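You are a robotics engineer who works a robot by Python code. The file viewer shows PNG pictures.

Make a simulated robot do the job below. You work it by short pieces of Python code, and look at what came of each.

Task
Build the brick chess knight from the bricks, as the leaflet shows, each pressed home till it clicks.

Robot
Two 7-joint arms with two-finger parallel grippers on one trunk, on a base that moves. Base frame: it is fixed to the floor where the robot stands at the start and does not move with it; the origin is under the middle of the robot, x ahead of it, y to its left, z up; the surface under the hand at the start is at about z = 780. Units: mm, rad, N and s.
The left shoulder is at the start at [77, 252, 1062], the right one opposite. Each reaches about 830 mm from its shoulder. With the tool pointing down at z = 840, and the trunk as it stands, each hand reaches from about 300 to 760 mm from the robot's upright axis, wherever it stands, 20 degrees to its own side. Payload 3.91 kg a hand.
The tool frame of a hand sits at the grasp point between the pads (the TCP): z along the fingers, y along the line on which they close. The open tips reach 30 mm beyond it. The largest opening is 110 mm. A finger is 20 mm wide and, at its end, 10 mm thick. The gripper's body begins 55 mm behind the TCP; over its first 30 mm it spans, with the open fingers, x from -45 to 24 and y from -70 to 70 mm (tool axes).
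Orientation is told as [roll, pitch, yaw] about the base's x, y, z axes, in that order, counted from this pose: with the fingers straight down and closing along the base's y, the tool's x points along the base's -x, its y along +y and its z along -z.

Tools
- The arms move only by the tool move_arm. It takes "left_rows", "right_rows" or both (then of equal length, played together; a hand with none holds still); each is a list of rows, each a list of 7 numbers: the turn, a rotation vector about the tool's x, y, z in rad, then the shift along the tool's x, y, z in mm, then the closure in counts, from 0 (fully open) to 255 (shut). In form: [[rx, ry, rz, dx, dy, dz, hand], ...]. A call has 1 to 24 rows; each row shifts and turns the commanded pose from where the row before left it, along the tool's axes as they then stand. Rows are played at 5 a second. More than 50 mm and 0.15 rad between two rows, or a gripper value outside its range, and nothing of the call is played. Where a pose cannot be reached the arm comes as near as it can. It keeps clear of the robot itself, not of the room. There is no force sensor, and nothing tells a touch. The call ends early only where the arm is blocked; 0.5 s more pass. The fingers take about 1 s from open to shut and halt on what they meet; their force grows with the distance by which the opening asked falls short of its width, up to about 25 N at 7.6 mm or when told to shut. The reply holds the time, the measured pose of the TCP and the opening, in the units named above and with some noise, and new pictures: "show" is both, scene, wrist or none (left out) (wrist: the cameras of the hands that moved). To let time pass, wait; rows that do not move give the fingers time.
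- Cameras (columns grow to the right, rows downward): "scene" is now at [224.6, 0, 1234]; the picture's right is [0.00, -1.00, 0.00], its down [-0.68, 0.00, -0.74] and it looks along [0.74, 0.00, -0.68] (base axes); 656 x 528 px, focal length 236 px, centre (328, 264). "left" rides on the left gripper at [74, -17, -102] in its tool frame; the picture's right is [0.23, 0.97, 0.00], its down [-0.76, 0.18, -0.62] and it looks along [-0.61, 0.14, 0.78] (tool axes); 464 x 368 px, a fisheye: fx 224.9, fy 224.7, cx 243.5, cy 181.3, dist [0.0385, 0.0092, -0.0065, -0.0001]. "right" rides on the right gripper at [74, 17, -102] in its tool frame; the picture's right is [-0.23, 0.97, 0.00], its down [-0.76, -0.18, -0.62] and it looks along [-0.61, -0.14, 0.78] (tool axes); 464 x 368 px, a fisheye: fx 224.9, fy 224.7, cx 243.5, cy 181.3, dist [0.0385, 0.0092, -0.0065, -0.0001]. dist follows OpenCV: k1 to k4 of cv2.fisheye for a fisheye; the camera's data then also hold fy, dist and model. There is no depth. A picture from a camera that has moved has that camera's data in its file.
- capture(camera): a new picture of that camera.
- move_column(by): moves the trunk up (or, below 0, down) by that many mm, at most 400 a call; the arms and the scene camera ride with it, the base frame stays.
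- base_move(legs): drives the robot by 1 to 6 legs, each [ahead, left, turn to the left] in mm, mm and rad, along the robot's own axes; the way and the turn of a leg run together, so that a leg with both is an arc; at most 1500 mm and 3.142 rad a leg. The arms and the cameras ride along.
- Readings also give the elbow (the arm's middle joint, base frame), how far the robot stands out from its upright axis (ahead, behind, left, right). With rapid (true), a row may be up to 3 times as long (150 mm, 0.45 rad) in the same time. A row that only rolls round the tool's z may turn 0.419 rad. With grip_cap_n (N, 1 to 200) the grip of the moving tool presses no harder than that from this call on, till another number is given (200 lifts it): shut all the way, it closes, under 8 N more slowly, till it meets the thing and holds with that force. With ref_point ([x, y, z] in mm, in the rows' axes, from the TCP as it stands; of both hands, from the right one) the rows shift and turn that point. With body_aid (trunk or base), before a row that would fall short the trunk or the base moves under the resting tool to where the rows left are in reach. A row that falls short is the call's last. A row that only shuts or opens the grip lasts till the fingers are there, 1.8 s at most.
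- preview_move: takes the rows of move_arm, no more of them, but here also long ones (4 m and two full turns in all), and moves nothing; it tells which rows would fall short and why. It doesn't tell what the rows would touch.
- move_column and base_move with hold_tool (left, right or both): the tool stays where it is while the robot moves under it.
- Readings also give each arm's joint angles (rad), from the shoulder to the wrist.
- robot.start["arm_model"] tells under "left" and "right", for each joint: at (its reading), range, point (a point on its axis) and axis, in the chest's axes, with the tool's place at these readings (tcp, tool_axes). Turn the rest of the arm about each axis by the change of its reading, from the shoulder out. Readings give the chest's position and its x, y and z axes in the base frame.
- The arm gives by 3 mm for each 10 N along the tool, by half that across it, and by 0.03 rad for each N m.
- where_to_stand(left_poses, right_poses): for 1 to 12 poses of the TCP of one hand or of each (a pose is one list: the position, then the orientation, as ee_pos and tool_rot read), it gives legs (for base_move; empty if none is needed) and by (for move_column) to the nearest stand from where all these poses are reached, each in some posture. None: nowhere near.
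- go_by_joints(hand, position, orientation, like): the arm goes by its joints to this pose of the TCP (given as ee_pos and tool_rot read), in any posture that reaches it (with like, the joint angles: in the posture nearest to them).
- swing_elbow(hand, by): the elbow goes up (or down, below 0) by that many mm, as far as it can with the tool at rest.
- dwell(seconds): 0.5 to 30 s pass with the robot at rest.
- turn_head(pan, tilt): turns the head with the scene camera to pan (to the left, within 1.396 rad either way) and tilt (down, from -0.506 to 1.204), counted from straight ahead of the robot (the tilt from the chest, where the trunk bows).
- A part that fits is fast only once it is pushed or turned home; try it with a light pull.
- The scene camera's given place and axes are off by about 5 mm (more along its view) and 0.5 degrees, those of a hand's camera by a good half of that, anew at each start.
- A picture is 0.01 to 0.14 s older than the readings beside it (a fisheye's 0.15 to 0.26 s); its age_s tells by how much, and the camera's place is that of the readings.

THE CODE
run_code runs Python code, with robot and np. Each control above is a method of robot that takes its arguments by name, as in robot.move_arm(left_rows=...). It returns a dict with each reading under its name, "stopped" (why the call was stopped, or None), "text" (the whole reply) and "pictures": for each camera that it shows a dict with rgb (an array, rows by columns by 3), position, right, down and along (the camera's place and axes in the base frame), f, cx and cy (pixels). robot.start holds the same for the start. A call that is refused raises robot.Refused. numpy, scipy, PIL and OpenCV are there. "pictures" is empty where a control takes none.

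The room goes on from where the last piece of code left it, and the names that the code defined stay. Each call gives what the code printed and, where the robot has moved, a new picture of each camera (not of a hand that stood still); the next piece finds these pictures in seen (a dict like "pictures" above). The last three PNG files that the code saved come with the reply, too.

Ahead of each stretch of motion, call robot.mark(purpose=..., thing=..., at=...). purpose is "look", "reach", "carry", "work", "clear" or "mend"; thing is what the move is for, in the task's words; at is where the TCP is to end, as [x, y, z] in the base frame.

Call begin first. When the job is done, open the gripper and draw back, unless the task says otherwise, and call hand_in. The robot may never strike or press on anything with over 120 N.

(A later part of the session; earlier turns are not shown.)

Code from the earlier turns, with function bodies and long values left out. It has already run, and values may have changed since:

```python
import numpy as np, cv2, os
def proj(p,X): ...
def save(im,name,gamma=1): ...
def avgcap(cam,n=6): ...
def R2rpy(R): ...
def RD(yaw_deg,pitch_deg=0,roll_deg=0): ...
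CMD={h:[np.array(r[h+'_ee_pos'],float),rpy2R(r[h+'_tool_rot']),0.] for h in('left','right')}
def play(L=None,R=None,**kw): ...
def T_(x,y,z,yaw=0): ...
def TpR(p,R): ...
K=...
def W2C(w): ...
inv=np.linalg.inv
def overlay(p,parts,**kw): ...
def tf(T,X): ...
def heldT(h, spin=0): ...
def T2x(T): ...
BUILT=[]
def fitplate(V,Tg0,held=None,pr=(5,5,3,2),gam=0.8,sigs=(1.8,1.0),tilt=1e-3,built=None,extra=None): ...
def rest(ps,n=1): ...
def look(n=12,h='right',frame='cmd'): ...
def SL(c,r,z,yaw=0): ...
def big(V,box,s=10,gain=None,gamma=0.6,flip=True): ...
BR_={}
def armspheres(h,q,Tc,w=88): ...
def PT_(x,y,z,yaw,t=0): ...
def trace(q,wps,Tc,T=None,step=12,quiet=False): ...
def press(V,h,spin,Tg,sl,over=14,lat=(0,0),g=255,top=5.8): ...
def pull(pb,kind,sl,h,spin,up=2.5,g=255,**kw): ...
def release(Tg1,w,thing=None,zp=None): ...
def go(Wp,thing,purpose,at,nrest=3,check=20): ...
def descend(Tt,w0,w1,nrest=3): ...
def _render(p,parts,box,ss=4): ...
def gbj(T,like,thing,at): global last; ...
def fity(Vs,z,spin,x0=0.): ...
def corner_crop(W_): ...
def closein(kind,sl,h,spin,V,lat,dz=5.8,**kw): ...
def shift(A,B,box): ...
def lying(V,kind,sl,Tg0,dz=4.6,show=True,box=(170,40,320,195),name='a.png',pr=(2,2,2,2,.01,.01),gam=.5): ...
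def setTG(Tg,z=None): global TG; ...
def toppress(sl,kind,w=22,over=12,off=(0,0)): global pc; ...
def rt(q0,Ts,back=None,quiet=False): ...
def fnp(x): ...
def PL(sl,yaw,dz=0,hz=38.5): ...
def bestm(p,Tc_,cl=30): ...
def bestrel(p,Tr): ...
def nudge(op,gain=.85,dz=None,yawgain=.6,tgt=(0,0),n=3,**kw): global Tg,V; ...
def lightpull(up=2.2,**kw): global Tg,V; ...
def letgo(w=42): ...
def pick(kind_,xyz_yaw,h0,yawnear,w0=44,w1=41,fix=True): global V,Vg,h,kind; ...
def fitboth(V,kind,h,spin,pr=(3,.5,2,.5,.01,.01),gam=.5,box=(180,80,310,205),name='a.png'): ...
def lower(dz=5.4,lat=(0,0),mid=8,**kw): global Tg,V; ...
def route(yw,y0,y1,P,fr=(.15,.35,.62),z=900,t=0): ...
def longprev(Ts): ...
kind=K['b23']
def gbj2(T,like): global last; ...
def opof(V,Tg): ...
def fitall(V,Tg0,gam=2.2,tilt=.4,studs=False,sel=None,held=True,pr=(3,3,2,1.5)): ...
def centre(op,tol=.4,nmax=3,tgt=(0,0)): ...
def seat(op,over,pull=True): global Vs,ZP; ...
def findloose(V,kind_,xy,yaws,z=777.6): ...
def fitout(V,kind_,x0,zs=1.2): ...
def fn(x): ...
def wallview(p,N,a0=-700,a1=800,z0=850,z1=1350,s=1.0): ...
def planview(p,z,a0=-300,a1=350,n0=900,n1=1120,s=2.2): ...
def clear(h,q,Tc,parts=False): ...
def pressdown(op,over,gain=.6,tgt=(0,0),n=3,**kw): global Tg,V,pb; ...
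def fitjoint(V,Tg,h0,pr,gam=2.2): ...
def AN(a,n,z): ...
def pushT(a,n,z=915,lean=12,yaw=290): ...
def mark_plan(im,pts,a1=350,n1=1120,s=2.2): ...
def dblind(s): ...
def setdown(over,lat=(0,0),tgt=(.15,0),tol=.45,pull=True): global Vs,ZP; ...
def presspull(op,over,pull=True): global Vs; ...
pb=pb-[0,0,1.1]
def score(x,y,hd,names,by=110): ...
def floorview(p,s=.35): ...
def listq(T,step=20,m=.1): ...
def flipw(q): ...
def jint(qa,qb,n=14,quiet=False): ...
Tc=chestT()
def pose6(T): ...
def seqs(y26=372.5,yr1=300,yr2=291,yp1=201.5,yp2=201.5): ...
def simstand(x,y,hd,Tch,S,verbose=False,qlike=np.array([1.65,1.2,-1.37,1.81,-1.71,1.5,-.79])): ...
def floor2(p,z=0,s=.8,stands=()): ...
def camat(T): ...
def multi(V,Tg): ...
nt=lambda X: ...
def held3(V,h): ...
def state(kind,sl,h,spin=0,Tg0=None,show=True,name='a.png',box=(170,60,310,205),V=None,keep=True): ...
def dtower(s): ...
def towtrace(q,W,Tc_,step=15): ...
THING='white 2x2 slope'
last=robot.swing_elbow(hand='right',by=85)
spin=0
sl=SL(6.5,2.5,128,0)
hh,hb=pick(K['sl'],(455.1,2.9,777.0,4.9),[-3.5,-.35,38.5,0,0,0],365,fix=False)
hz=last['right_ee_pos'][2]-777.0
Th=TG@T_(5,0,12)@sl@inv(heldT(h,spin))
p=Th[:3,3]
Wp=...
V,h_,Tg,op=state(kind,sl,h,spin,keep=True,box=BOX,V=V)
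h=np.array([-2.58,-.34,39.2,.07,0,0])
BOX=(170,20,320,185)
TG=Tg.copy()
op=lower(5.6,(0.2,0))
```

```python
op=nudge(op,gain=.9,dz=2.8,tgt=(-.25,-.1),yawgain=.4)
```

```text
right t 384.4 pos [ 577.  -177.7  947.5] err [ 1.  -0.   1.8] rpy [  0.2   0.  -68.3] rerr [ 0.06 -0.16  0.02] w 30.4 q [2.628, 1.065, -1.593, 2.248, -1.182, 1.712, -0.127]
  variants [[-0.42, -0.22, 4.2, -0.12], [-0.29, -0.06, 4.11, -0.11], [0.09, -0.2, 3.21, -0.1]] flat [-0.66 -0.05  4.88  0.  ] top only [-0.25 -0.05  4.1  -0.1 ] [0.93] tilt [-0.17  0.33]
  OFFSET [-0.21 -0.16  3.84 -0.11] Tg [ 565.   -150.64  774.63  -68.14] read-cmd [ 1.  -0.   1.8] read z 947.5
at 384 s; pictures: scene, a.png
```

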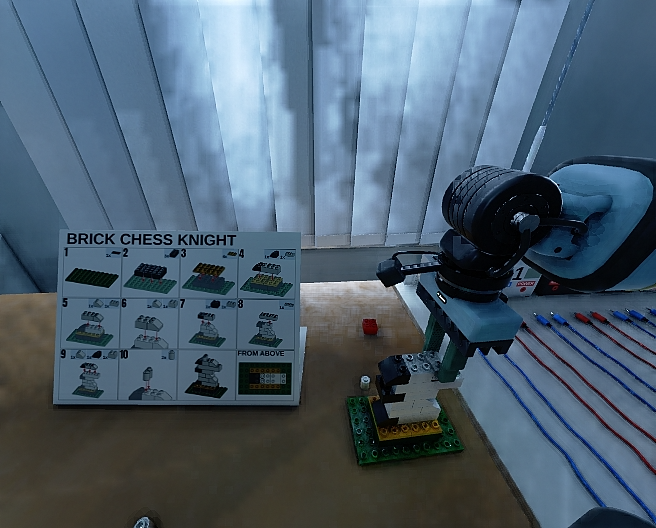

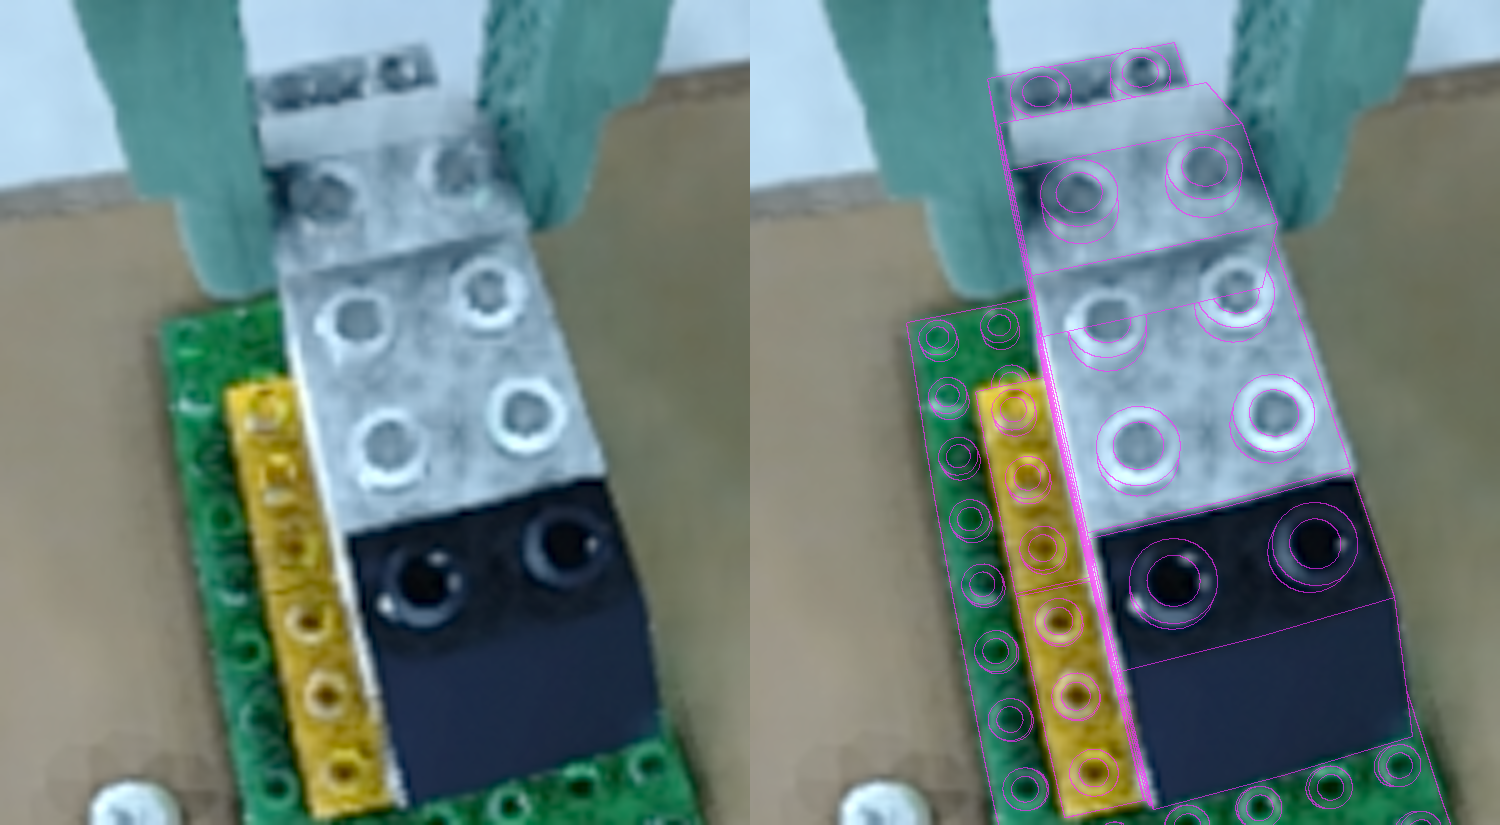

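```python
Vs=V;ZP=775.8
o2=op.copy();o2[2]=opof(V,T_(Tg[0,3],Tg[1,3],ZP,T2x(Tg)[3]))[2];print(o2)
op=pressdown(o2,4.5,gain=0)
s=avgcap('scene',12);save(big(s,(345,335,485,470),s=7,flip=False),'c.png')
```

```text
[-0.20694821 -0.16047806  2.67362861 -0.11080874]
right t 385.7 pos [ 576.9 -179.2  944.3] err [ 0.9 -1.5  5.8] rpy [  0.2   0.1 -68.3] rerr [ 0.12 -0.14  0.02] w 30.4 q [2.618, 1.068, -1.595, 2.25, -1.19, 1.707, -0.129]
  variants [[-0.2, -0.15, 0.36, -0.01], [-0.17, -0.06, 0.69, -0.18], [-0.15, -0.02, 0.94, -0.0]] flat [-0.83  0.07  1.95  0.03] top only [-0.08  0.03  0.65 -0.07] [0.94] tilt [-0.2   0.39]
  OFFSET [-0.17 -0.08  0.66 -0.07] Tg [ 564.93 -150.63  770.64  -68.18] read-cmd [ 0.9 -1.5  5.8] read z 944.3
studs [-2.14 -0.35 39.18  0.61] [0.65 0.19 1.15 0.47] [0.55] outline [-2.6  -0.36 38.81  0.48] [0.6  0.18 0.99 0.41] [0.3]
w 30.4
at 386 s; pictures: scene, right, a.png, c.png
```

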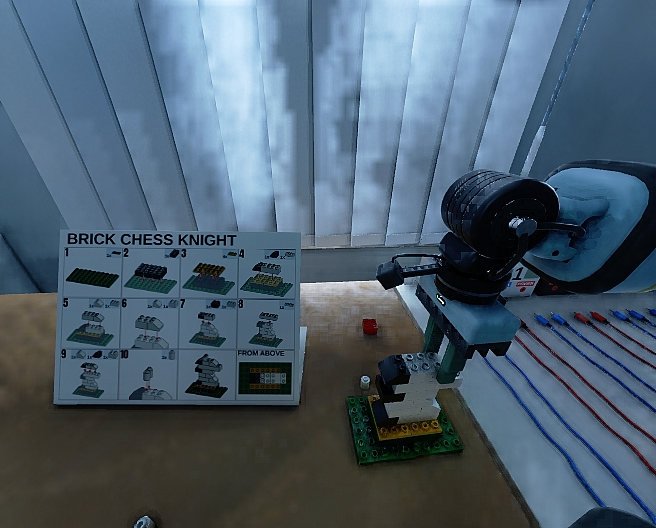

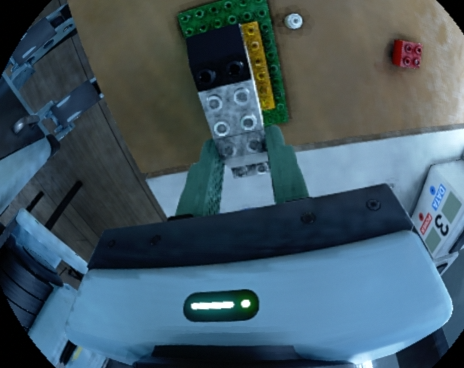

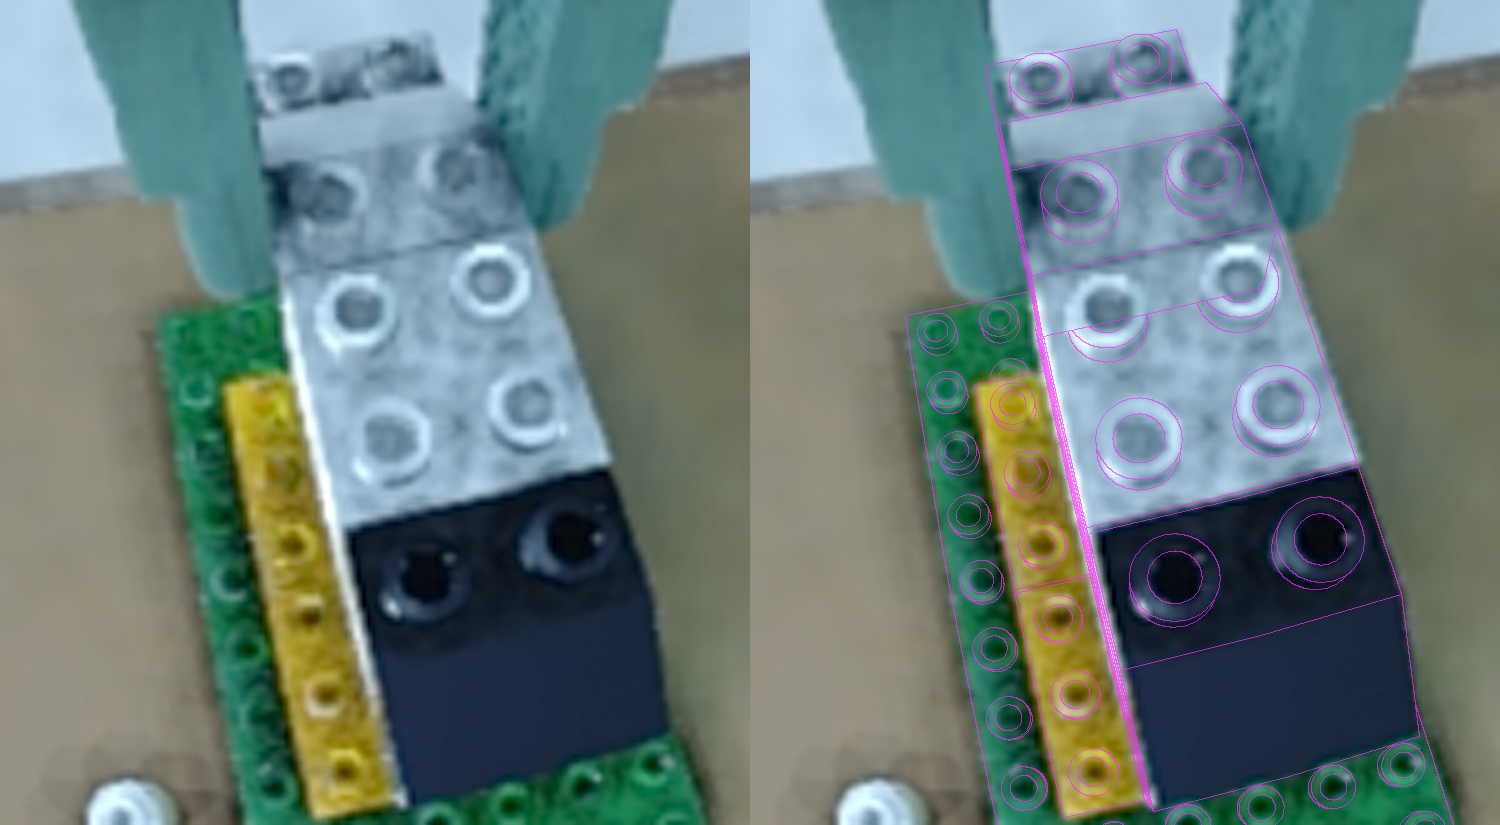

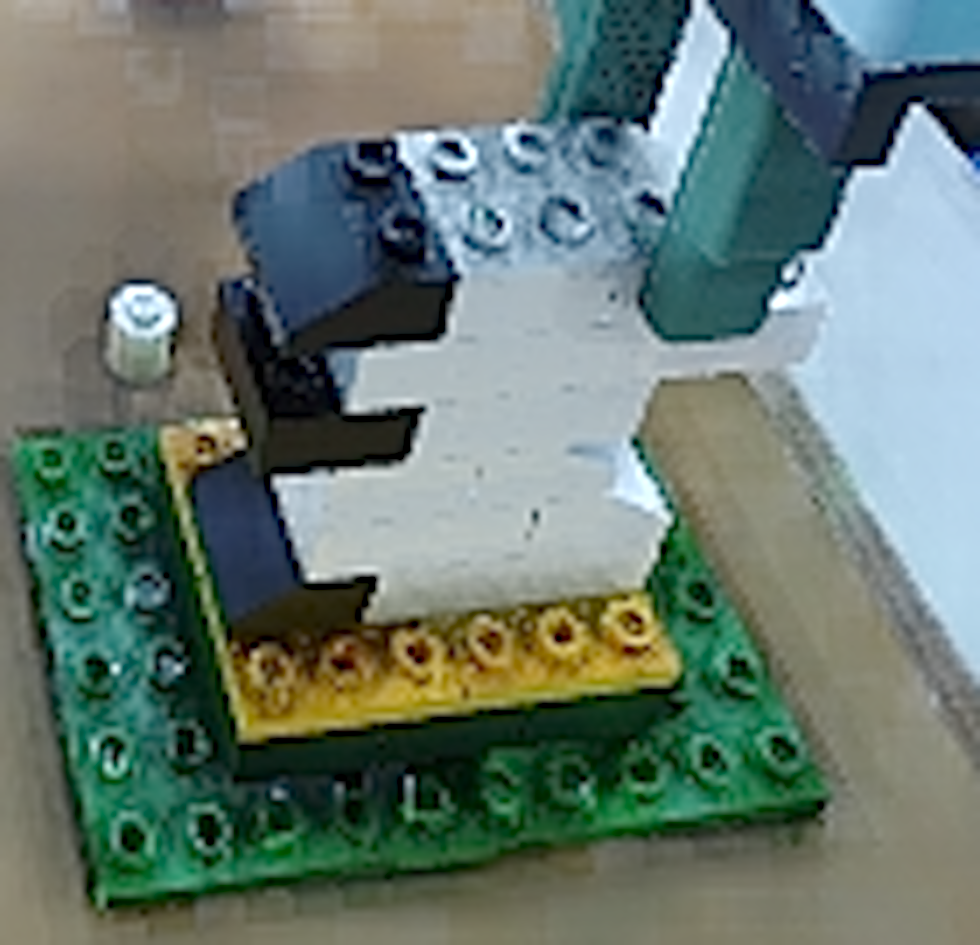

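```python
Vp=V
op=lightpull(up=2.2,name='b.png')
save(np.hstack([big(Vx,(190,40,295,185),s=6) for Vx in (Vp,V)]),'a.png')
```

```text
variants [[-0.23, -0.03, 0.85, 0.13], [-0.19, 0.08, 0.97, -0.08], [-0.16, 0.03, 0.87, 0.03]] flat [-0.72  0.1   2.08  0.06] top only [-0.15  0.08  1.1  -0.1 ] [0.93] tilt [-0.2   0.34]
  OFFSET [-0.2   0.03  0.9   0.02] Tg [ 564.89 -150.68  777.1   -68.27] read-cmd [ 0.4 -1.  -0.5] read z 944.7
build lifted by 1.3
at 387 s; pictures: scene, b.png, a.png
```

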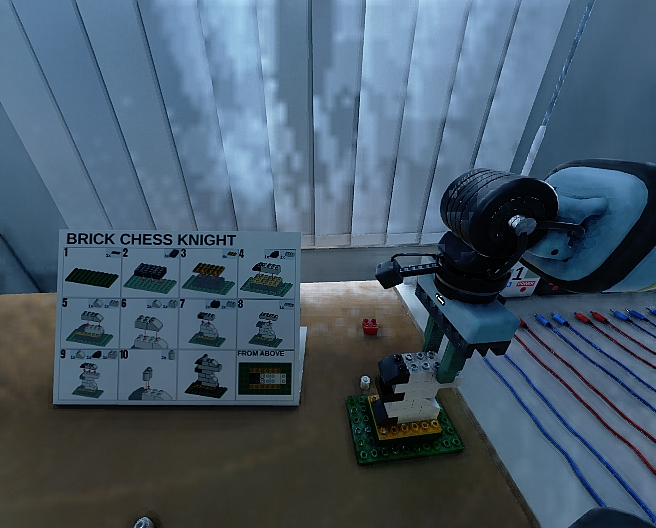

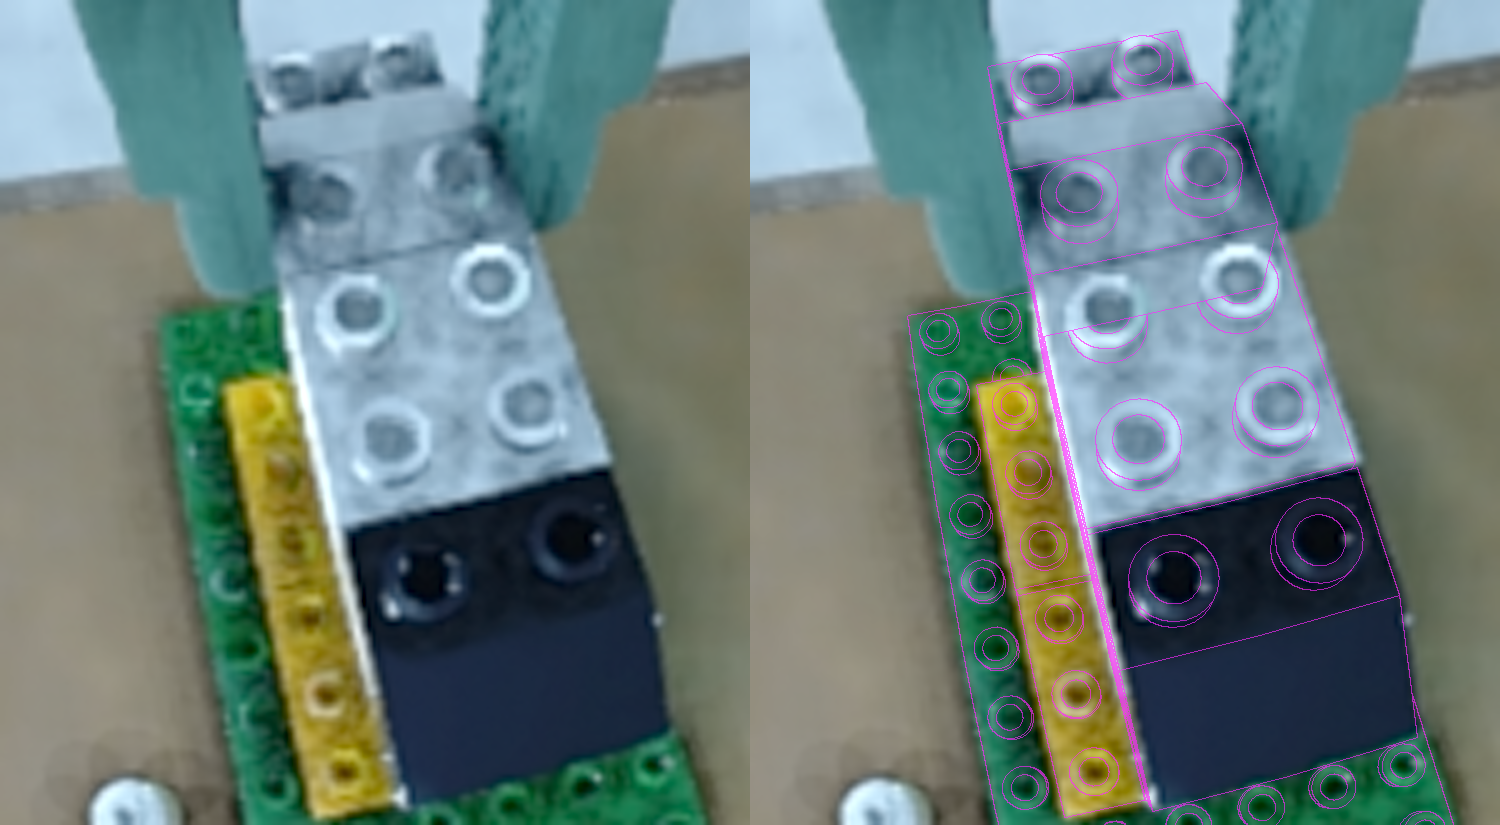

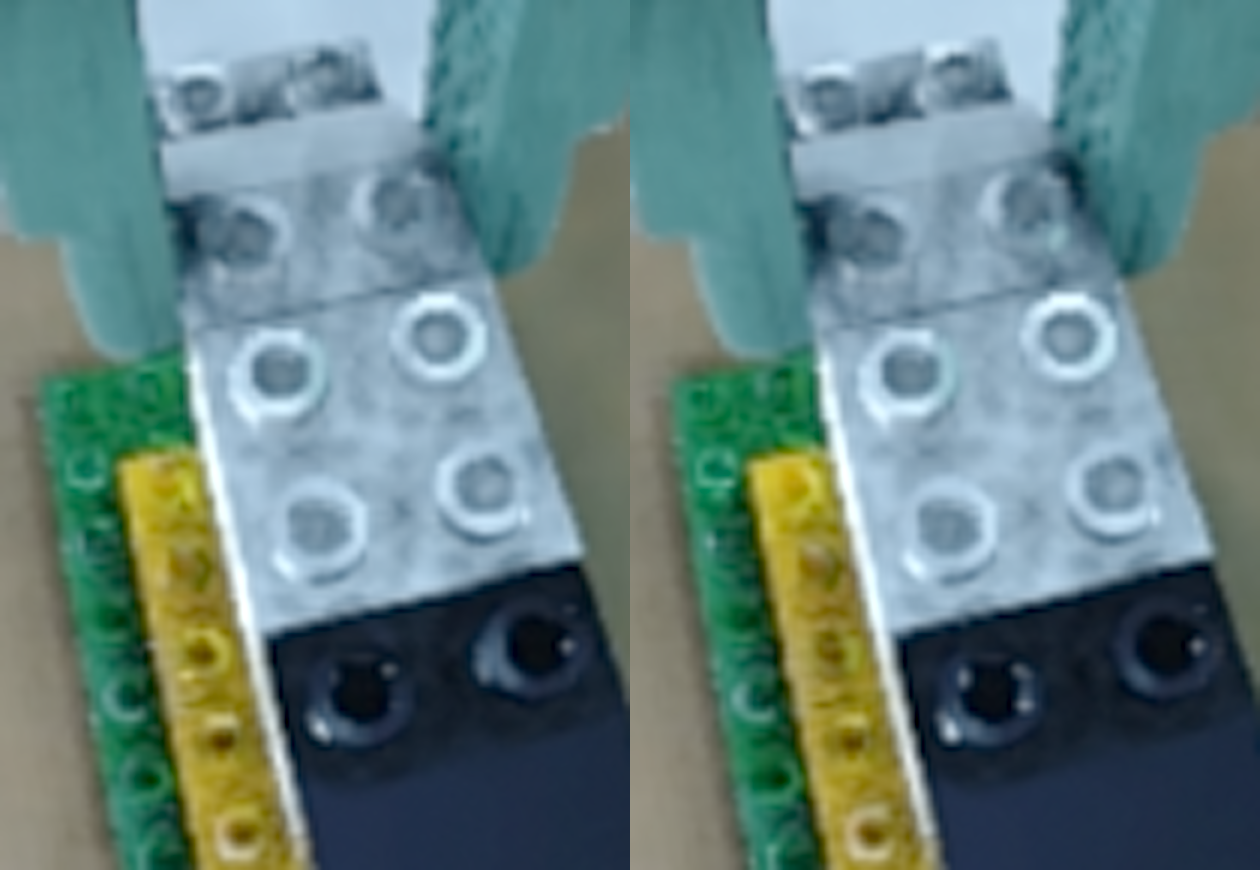

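```python
Rn=CMD['right'][1]
play(R=rest([(pb+[0,0,4.2],Rn,255)],3))
V,h_,Tg,op=state(kind,sl,h,spin,keep=True,box=BOX,show=False)
save(np.hstack([big(Vx,(190,40,295,185),s=6) for Vx in (Vp,V)]),'a.png')
```

```text
right t 387.9 pos [ 577.4 -177.4  946.5] err [ 1.4  0.3 -0.7] rpy [  0.1   0.  -68.3] rerr [ 0.04 -0.11  0.02] w 30.4 q [2.62, 1.063, -1.59, 2.244, -1.185, 1.714, -0.127]
  variants [[-0.05, -0.09, 0.25, 0.05], [-0.17, -0.02, 0.91, -0.12], [-0.13, -0.04, 0.72, -0.01]] flat [-0.69  0.07  2.08  0.02] top only [-0.2   0.08  1.28 -0.09] [0.94] tilt [-0.17  0.42]
  OFFSET [-0.12 -0.05  0.63 -0.03] Tg [ 564.91 -150.58  779.37  -68.22] read-cmd [ 1.4  0.3 -0.7] read z 946.5
at 388 s; pictures: scene, a.png
```

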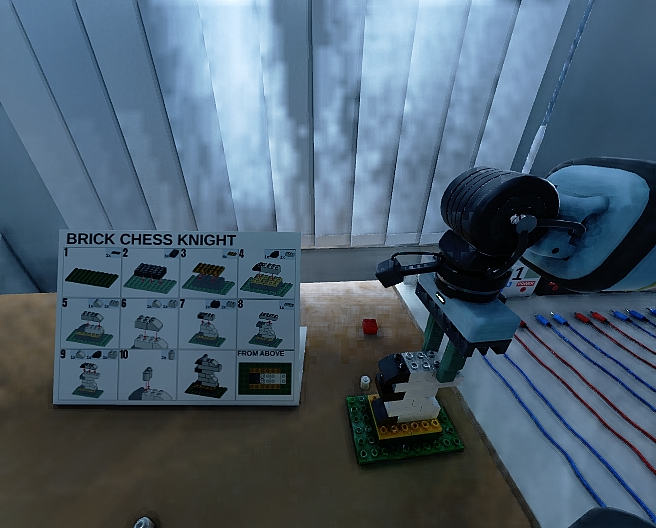

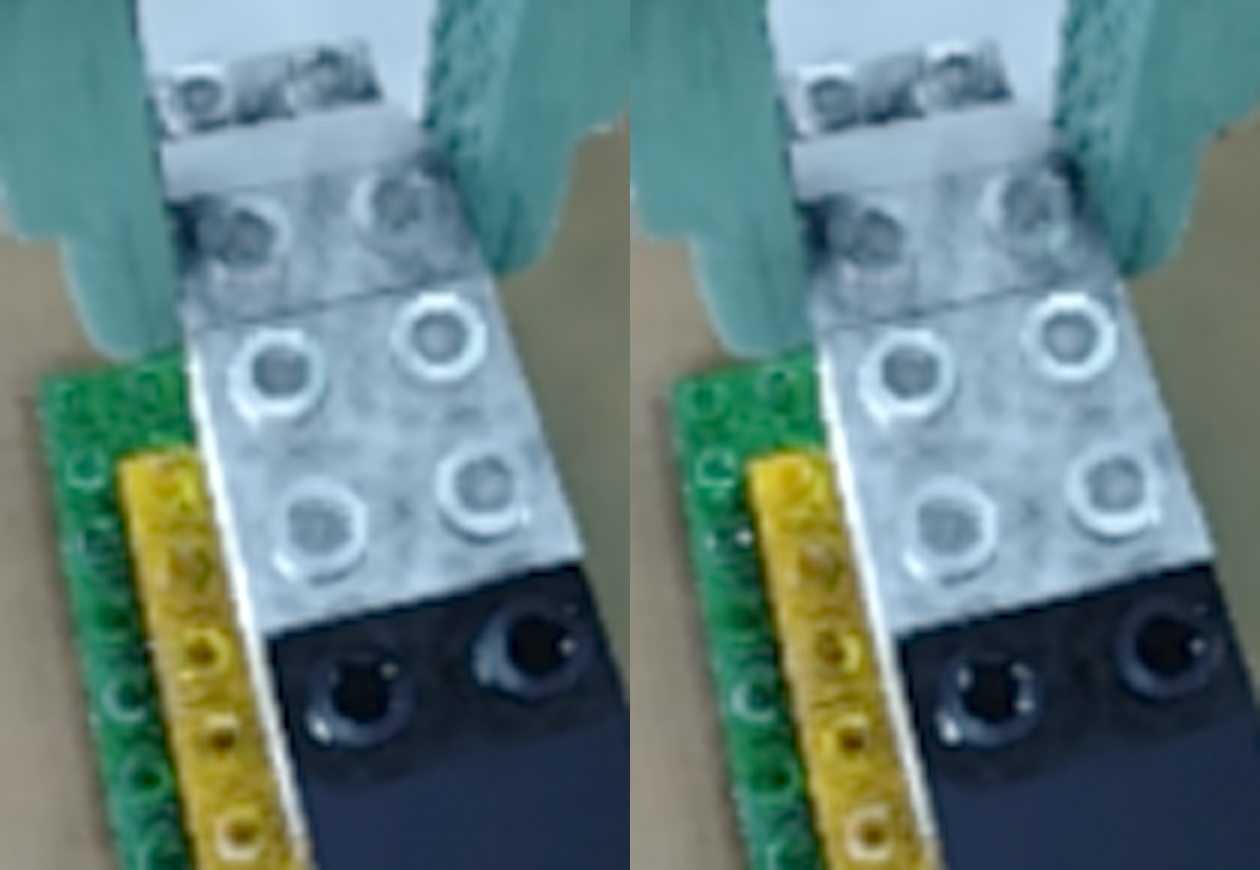

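```python
BUILT.append(('ws1',kind,sl.copy()));TG=T_(564.9,-150.7,776.2,-68.25)
d=V['read'][:3,3]-V['cmd'][:3,3]
xr,ov=findloose(V,K['rd'],(617,-86),[0],z=777.0-d[2]);print('r2 cmd frame',xr,'plate',tf(inv(TG),[xr[0],xr[1],777]).round(1));BR_['r2']=xr
s=avgcap('scene',10);Tt=V['read']
im=cv2.resize(255*(np.clip(s['rgb'],0,255)/255).astype(np.float32)**.6,None,fx=5,fy=5,interpolation=cv2.INTER_CUBIC)
sh=proj(s,tf(TG,np.array([[-80,-48,6.4]])))[0];print(sh)
def pl(X,c): cv2.polylines(im,[np.round((proj(s,tf(Tt,np.array(X,float)))+.5)*5).astype(np.int32)],True,c,1)
for z in (-55,-85,-112): pl([[-45,-70,z],[24,-70,z],[24,70,z],[-45,70,z]],(255,0,255))
pl([[-10,-15,32],[10,-15,32],[10,-25,32],[-10,-25,32]],(255,255,0))
cv2.polylines(im,[np.round((proj(s,tf(TG,np.array([[-80,-48,8.],[80,-48,8],[80,48,8],[-80,48,8]])))+.5)*5).astype(np.int32)],True,(255,0,0),1)
save(im[150*5:480*5,330*5:580*5],'a.png')
```

```text
[(0.96, [615.2, -87.2, -10.6])]
r2 cmd frame [615.18865371 -87.185653   -10.63099348] plate [-40.4  70.2   0.8]
[366.67134701 467.98173703]
at 388 s; pictures: a.png
```

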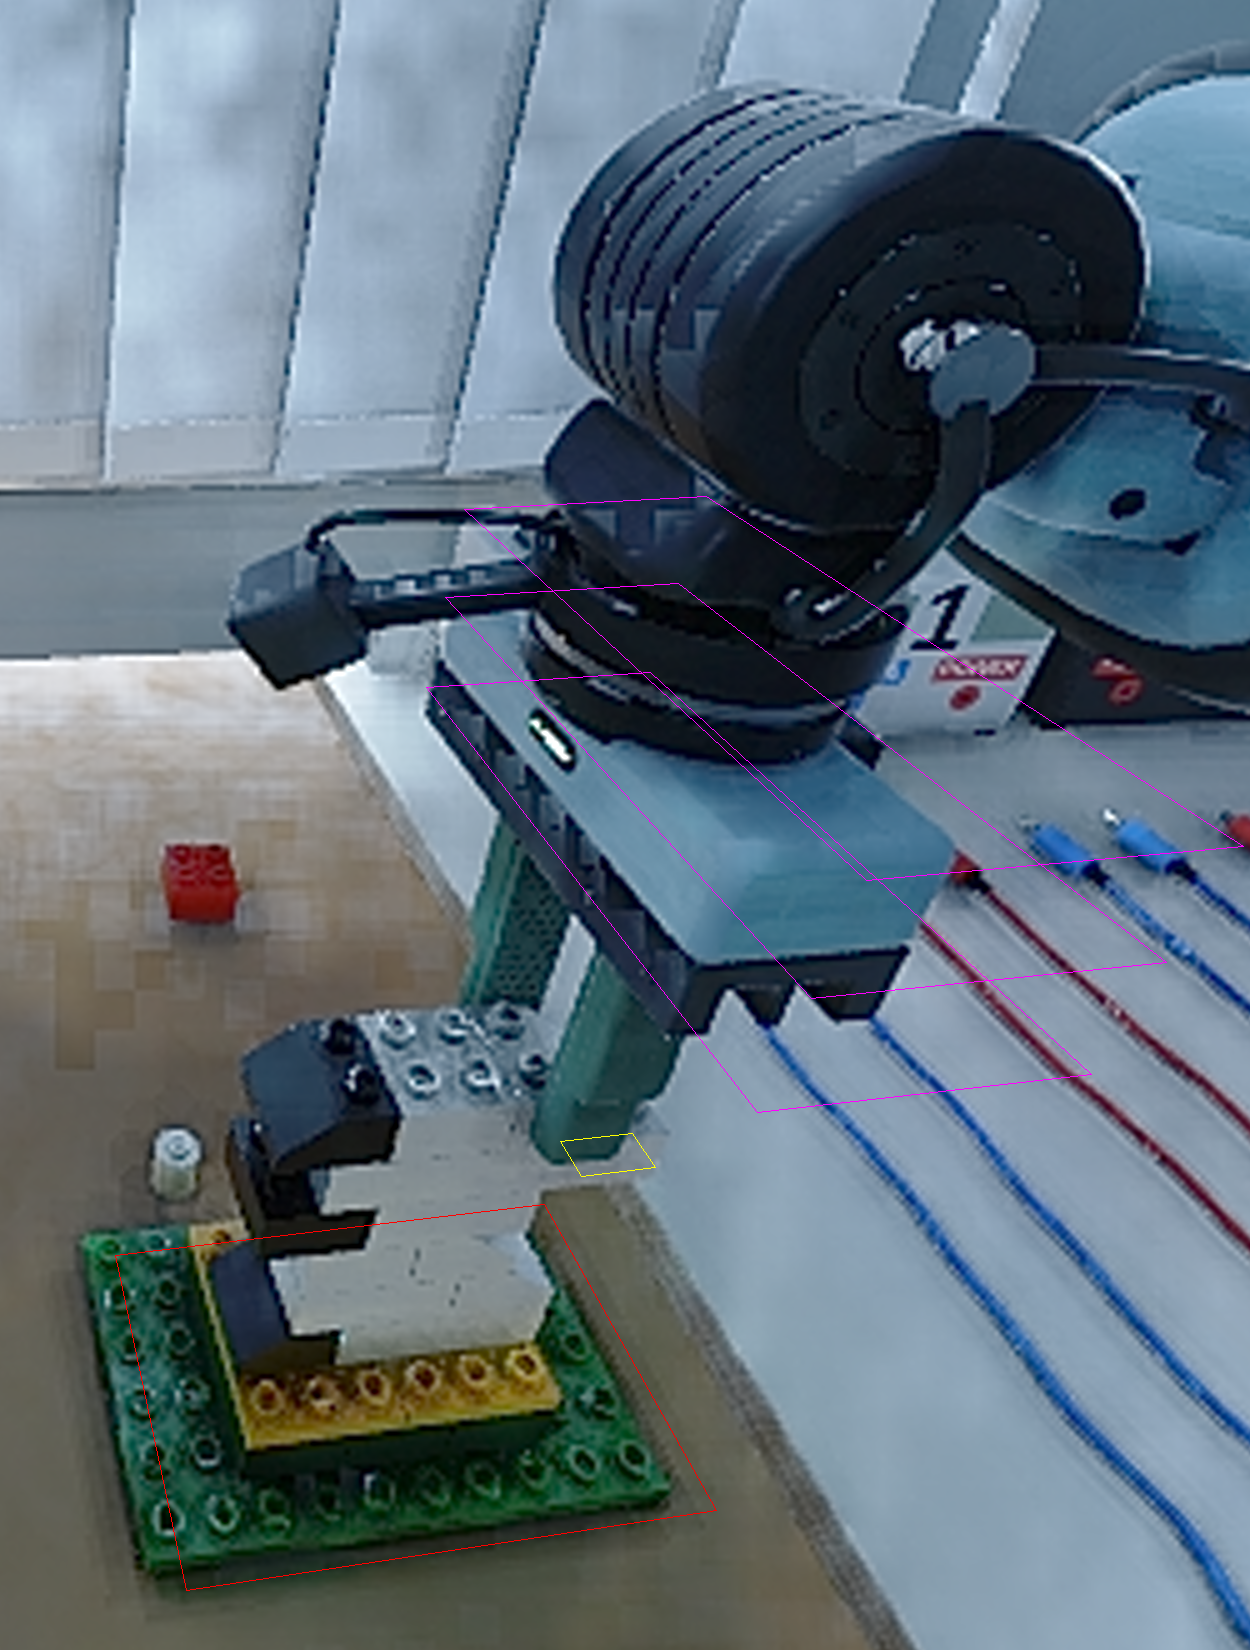

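```python
pn,Rn=letgo()
THING='white round 1x1 brick'
PP=lambda x,y,z,yaw:PT_(*tf(TG,[x,y,0])[:2],z,yaw)
Wp=[(TpR(pn+[0,0,15],Rn),W2C(44),20),(TpR(pn+[3,2,36],Rn),W2C(46),30),(PP(-8,56,978,245),W2C(42),44),(PP(-36,82,925,208),W2C(38),40),(PP(-40.4,82,890,201.75),W2C(36),30),(PP(-40.4,80,868,201.75),W2C(36),22)]
towtrace(last['right_joint angles'],[w[0] for w in Wp]+[PP(-40.4,74.2,817,201.75)],Tc)
ok=go(Wp,THING,'reach',PP(-40.4,74.2,817,201.75)[:3,3],check=30)
if ok:
    V=look(20);d=V['read'][:3,3]-V['cmd'][:3,3];print(d)
    zt=777.0-d[2]
    x,ov=findloose(V,K['rd'],BR_['r2'][:2],[0],z=zt)
    x=fitout(V,K['rd'],[x[0],x[1],zt,0],zs=.3)
    save(overlay(V,[('o',K['rd'],T_(*x))],s=10),'a.png')
    s=avgcap('scene',8);save(big(s,(320,240,485,470),s=5,flip=False),'c.png')
```

```text
to [ 576. -178.  958.] tower arm 138 hand 55 leaf 154 j6 0.27 err 0.000 [ 2.64  1.05 -1.58  2.23 -1.16  1.74 -0.13] E [ 624. -476. 1086.]
  to [ 579. -176.  979.] tower arm 152 hand 73 leaf 160 j6 0.23 err 0.000 [ 2.67  1.03 -1.56  2.18 -1.12  1.77 -0.14] E [ 623. -472. 1094.]
  to [ 614. -123.  978.] tower arm 158 hand 83 leaf 88 j6 0.24 err 0.000 [ 2.69  0.88 -1.67  1.97 -1.16  1.71  0.58] E [ 631. -426. 1114.]
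  to [628. -87. 925.] tower arm 122 hand 49 leaf 69 j1 0.28 err 0.000 [ 2.64  0.8  -1.79  1.92 -1.25  1.57  1.21] E [ 640. -395. 1107.]
  to [626. -83. 890.] tower arm 96 hand 25 leaf 50 j1 0.35 err 0.000 [ 2.59  0.79 -1.83  1.95 -1.3   1.5   1.34] E [ 644. -391. 1095.]
  to [624. -84. 868.] tower arm 79 hand 14 leaf 44 j1 0.40 err 0.000 [ 2.55  0.79 -1.85  1.97 -1.34  1.46  1.36] E [ 646. -390. 1086.]
  to [619. -86. 817.] tower arm 38 hand 6 leaf 34 j1 0.44 err 0.000 [ 2.47  0.79 -1.91  2.   -1.44  1.37  1.4 ] E [ 651. -387. 1065.]
sim worst clear 44 margin 0.23 err 0.000 dq 0.07 q6min 1.46 [ 2.55  0.79 -1.85  1.97 -1.34  1.46  1.36]
right t 392.7 pos [624.  -84.2 868.4] err [-0.2 -0.7  0.4] rpy [   0.1   -0.1 -158.2] rerr [-0.07  0.03  0.06] w 35.7 q [2.576, 0.791, -1.868, 1.97, -1.332, 1.454, 1.358]
clear arm 92 hand 44 chest [168.2, -153.9, 1013.2] Lelbow along 241 fk-read [0.8 0.4 0.8]
[-0.23424375 -0.66850094  0.4       ]
[(0.97, [615.3, -85.5, -9.7])]
linear outline [615.36 -85.45 776.03   0.  ] [0.1  0.04 0.21 0.01] [0.97]
at 393 s; pictures: scene, right, a.png, c.png
```

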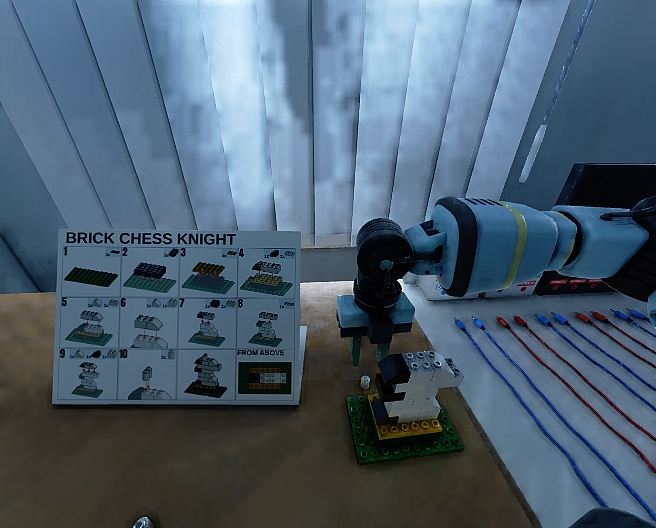

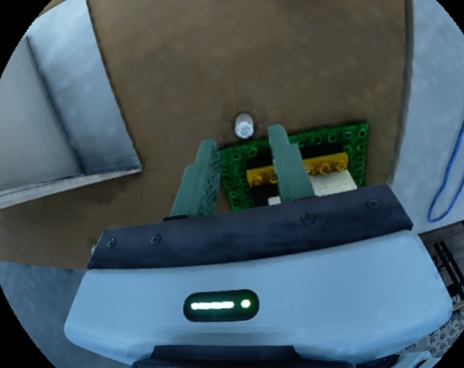

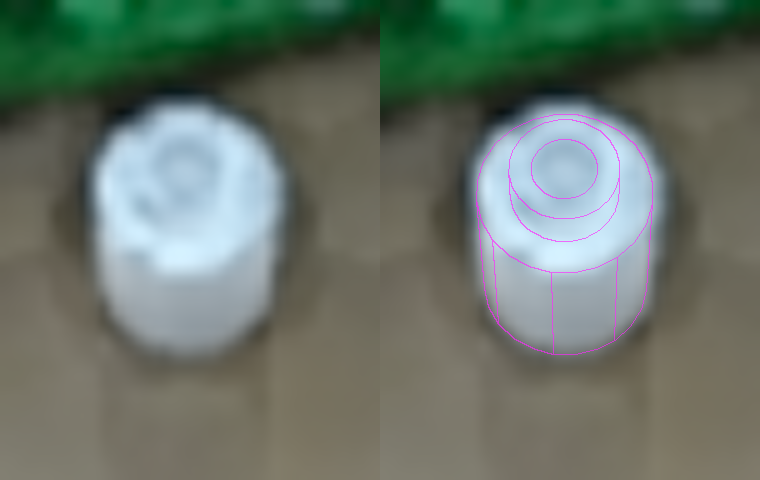

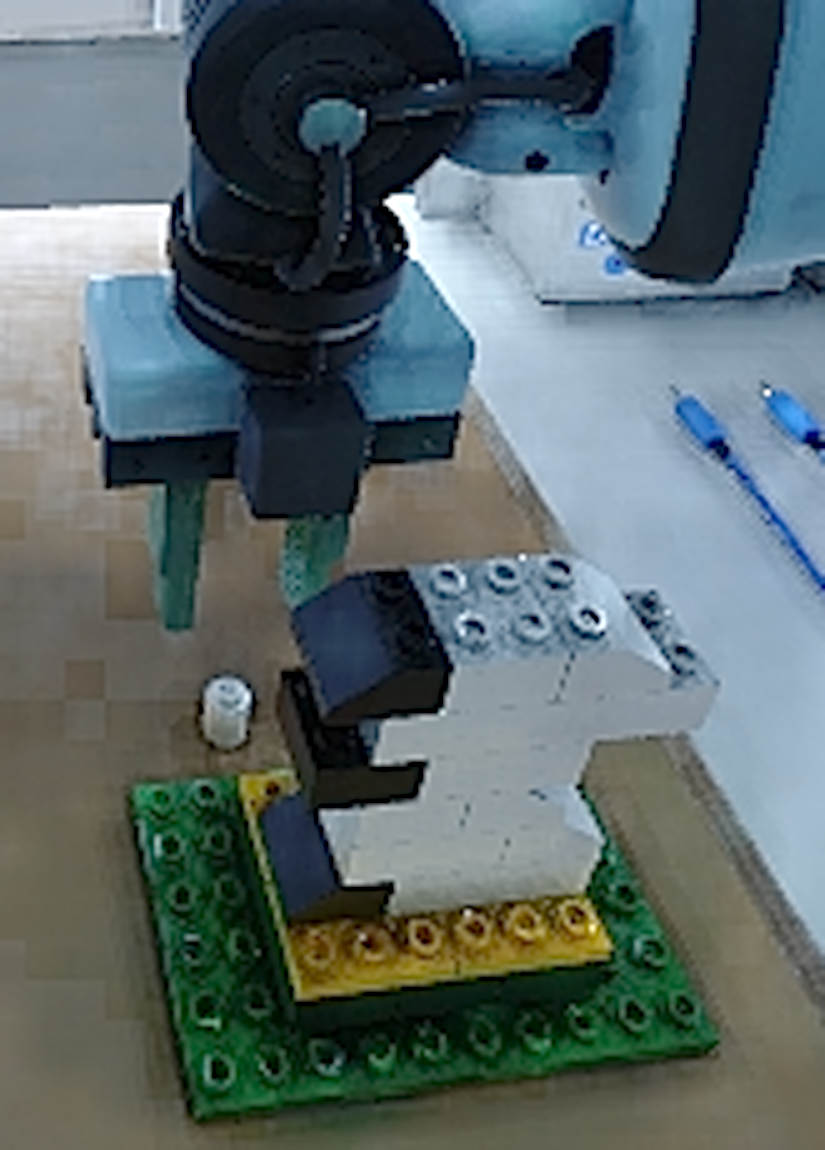

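```python
Tg_,xx,sd,q=fitplate(V,TG,None,pr=(6,6,1,1.5),gam=.5,sigs=(2.5,1.5,1.0));print(T2x(Tg_).round(2),q)
rp=tf(inv(Tg_),x[:3]);print('round in plate frame',rp.round(1),'gap',rp[1]+4-45-16)
assert rp[1]+4-45-16>10
spin=0;sl=SL(4,2,147.2,0)
hh,hb=pick(K['rd'],(615.3,-85.7,776.6,201.75),[-4,-.35,40,0,0,0],201.75,w0=31,w1=27,fix=False)
hz=last['right_ee_pos'][2]-777.0;print(hz)
```

```text
[ 566.16 -148.7   776.93  -68.28] [0.78]
round in plate frame [-40.5  69.1  -0.9] gap 12.112537982965705
right t 393.9 pos [619.1 -85.4 818.1] err [-0.  -0.9  1.5] rpy [   0.1   -0.2 -158.2] rerr [-0.12  0.14  0.06] w 27.7 q [2.482, 0.789, -1.906, 2.004, -1.436, 1.374, 1.398]
right t 394.9 pos [619.1 -85.5 818.1] err [-0.  -1.   1.5] rpy [   0.1   -0.2 -158.2] rerr [-0.12  0.14  0.06] w 14.6 q [2.482, 0.789, -1.906, 2.004, -1.436, 1.374, 1.398]
clear arm 78 hand 33 chest [168.2, -153.9, 1013.2] Lelbow along 241 fk-read [-0.3  1.3 -0.1]
studs [-5.09 -0.58 42.76 -0.14] [0.95 0.3  1.57 0.5 ] [0.69] outline [-4.78 -0.39 42.25 -0.1 ] [0.65 0.23 1.11 0.49] [0.65]
41.10000000000002
at 395 s; pictures: scene, right, a.png
```

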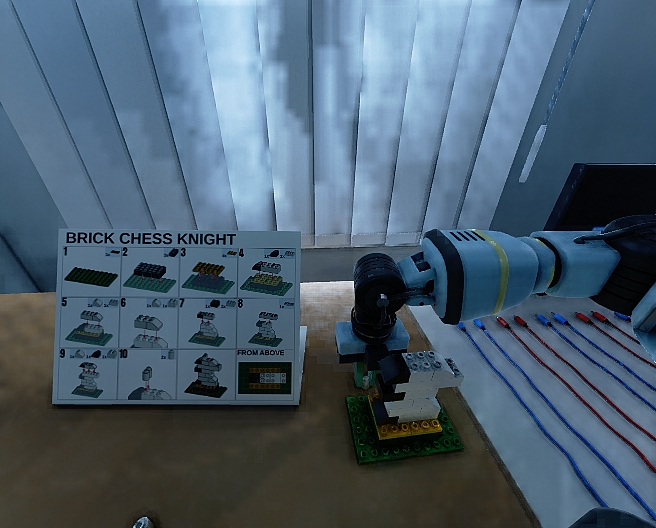

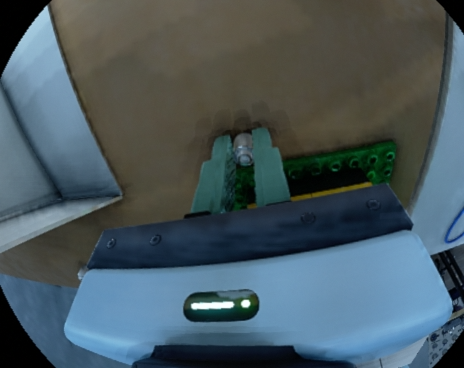

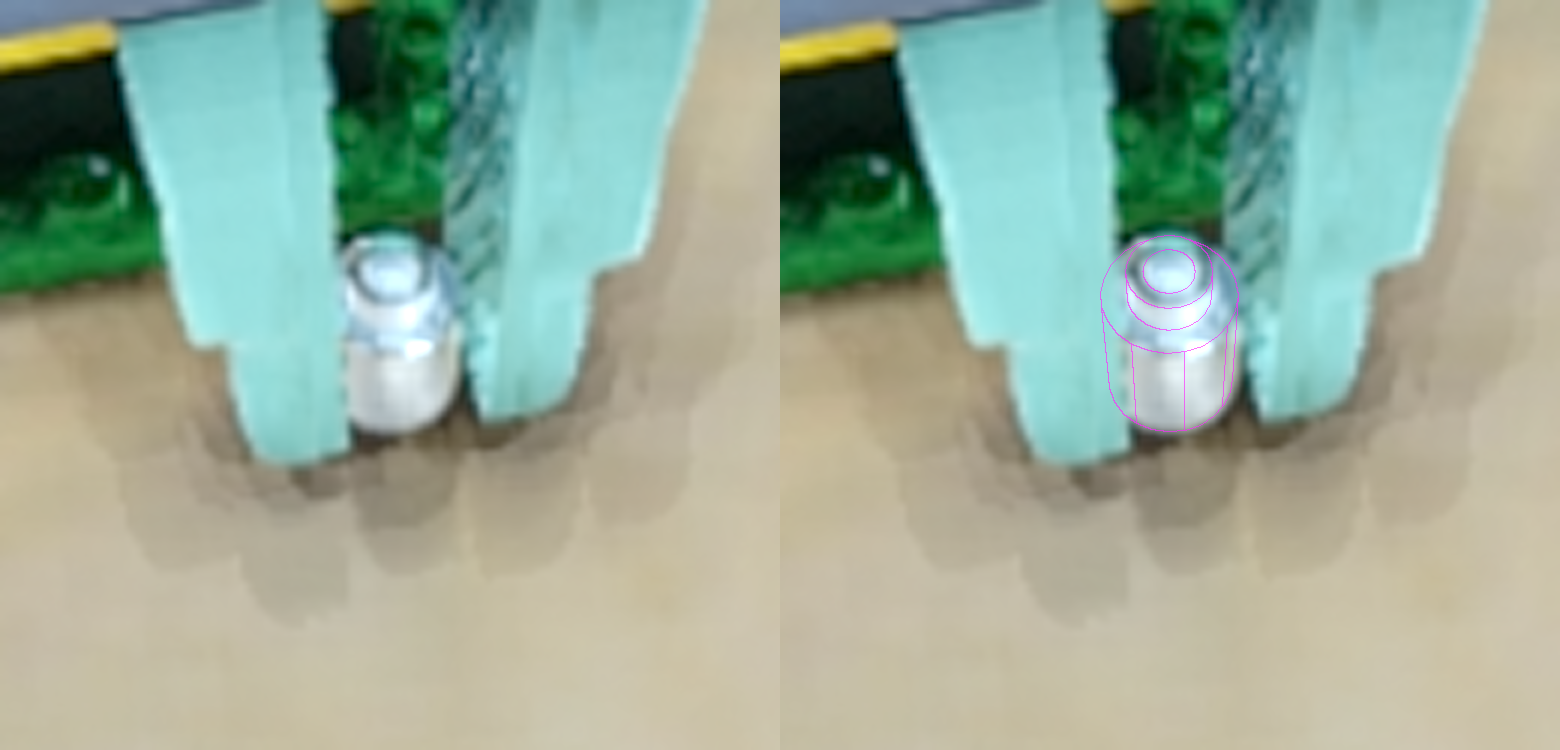

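```python
h=held3(V,np.array([-4.1,-.35,41.1,0,0,0]));h[3]=0;print(h.round(2))
TG=T_(565.8,-149.4,776.3,-68.27)
sl=SL(4,2,147.2,-90)
Th=TG@T_(0,0,12)@sl@inv(heldT(h,spin));p=Th[:3,3];print(p,np.degrees(R2rpy(Th[:3,:3])))
Wp=[(PP(-40.5,77,850,201.75),255,30),(PP(-38,76,905,201.75),255,40),(PP(-26,52,975,201.75),255,42),(TpR(p+TG[:3,:3]@[-3,12,11],Th[:3,:3]),255,34),(TpR(p+[0,0,5],Th[:3,:3]),255,16),(Th,255,10)]
towtrace(last['right_joint angles'],[w[0] for w in Wp],Tc)
ok=go(Wp,THING,'carry',p-[0,0,12],check=30)
V=look(20)
hm=held3(V,h)
TOP=['w26','ks1','w22a','ws1'];BOX=(165,70,335,205)
V,h_,Tg,op=state(kind,sl,h,spin,keep=True,box=BOX,V=V)
```

```text
0.5 [-4.29 -0.39 41.1   0.  ] [0.8]
1.0 [-4.28 -0.28 41.1  -0.11] [0.77]
2.2 [-4.11 -0.2  41.1  -0.03] [0.63]
studs [-4.06 -0.39 41.1   0.02] [0.68]
[-4.18 -0.32 41.1   0.   -0.   -0.  ]
[ 559.410973   -143.67491352  976.60037657] [  -0.00001112    0.00008938 -158.27      ]
  to [622. -83. 850.] tower arm 51 hand 7 leaf 36 j1 0.43 err 0.000 [ 2.53  0.79 -1.87  1.99 -1.37  1.43  1.38] E [ 650. -388. 1078.]
  to [622. -86. 905.] tower arm 78 hand 11 leaf 45 j1 0.34 err 0.000 [ 2.62  0.8  -1.82  1.96 -1.27  1.52  1.35] E [ 643. -394. 1101.]
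  to [ 604. -106.  975.] tower arm 120 hand 40 leaf 71 j1 0.22 err 0.000 [ 2.75  0.82 -1.74  1.97 -1.13  1.65  1.36] E [ 630. -412. 1128.]
  to [ 569. -136.  988.] tower arm 164 hand 84 leaf 115 j1 0.19 err 0.000 [ 2.77  0.9  -1.66  2.11 -1.08  1.7   1.46] E [ 625. -436. 1125.]
  to [ 559. -144.  982.] tower arm 165 hand 86 leaf 148 j1 0.20 err 0.000 [ 2.77  0.92 -1.66  2.16 -1.07  1.68  1.49] E [ 624. -442. 1123.]
  to [ 559. -144.  977.] tower arm 161 hand 81 leaf 151 j1 0.20 err 0.000 [ 2.76  0.92 -1.66  2.17 -1.08  1.67  1.5 ] E [ 625. -442. 1121.]
sim worst clear 36 margin 0.20 err 0.000 dq 0.04 q6min 1.40 [ 2.76  0.92 -1.66  2.17 -1.08  1.67  1.5 ]
right t 397.6 pos [ 559.7 -143.7  977. ] err [ 0.3 -0.   0.4] rpy [   0.1   -0.2 -158.2] rerr [-0.12  0.14  0.08] w 14.6 q [2.684, 0.922, -1.59, 2.169, -1.108, 1.709, 1.51]
clear arm 210 hand 151 chest [167.2, -154.9, 1018.4] Lelbow along 246 fk-read [ 0.6 -0.4  1.2]
0.5 [-4.26 -0.39 41.1   0.01] [0.83]
1.0 [-4.27 -0.3  41.1  -0.06] [0.86]
2.2 [-4.3  -0.03 41.11 -0.24] [0.91]
studs [-4.29 -0.42 41.1  -0.02] [0.84]
  variants [[0.66, 1.48, 9.09, -0.14], [0.47, 1.77, 10.03, -0.06], [0.18, 2.13, 10.85, 0.15]] flat [ 0.49  1.51  9.57 -0.01] top only [ 0.53  1.74  9.69 -0.1 ] [0.93] tilt [ 0.04 -0.02]
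  OFFSET [ 0.44  1.8   9.99 -0.02] Tg [ 563.97 -149.66  778.31  -68.25] read-cmd [ 0.3 -0.   0.4] read z 977.0
at 398 s; pictures: scene, right, a.png
```

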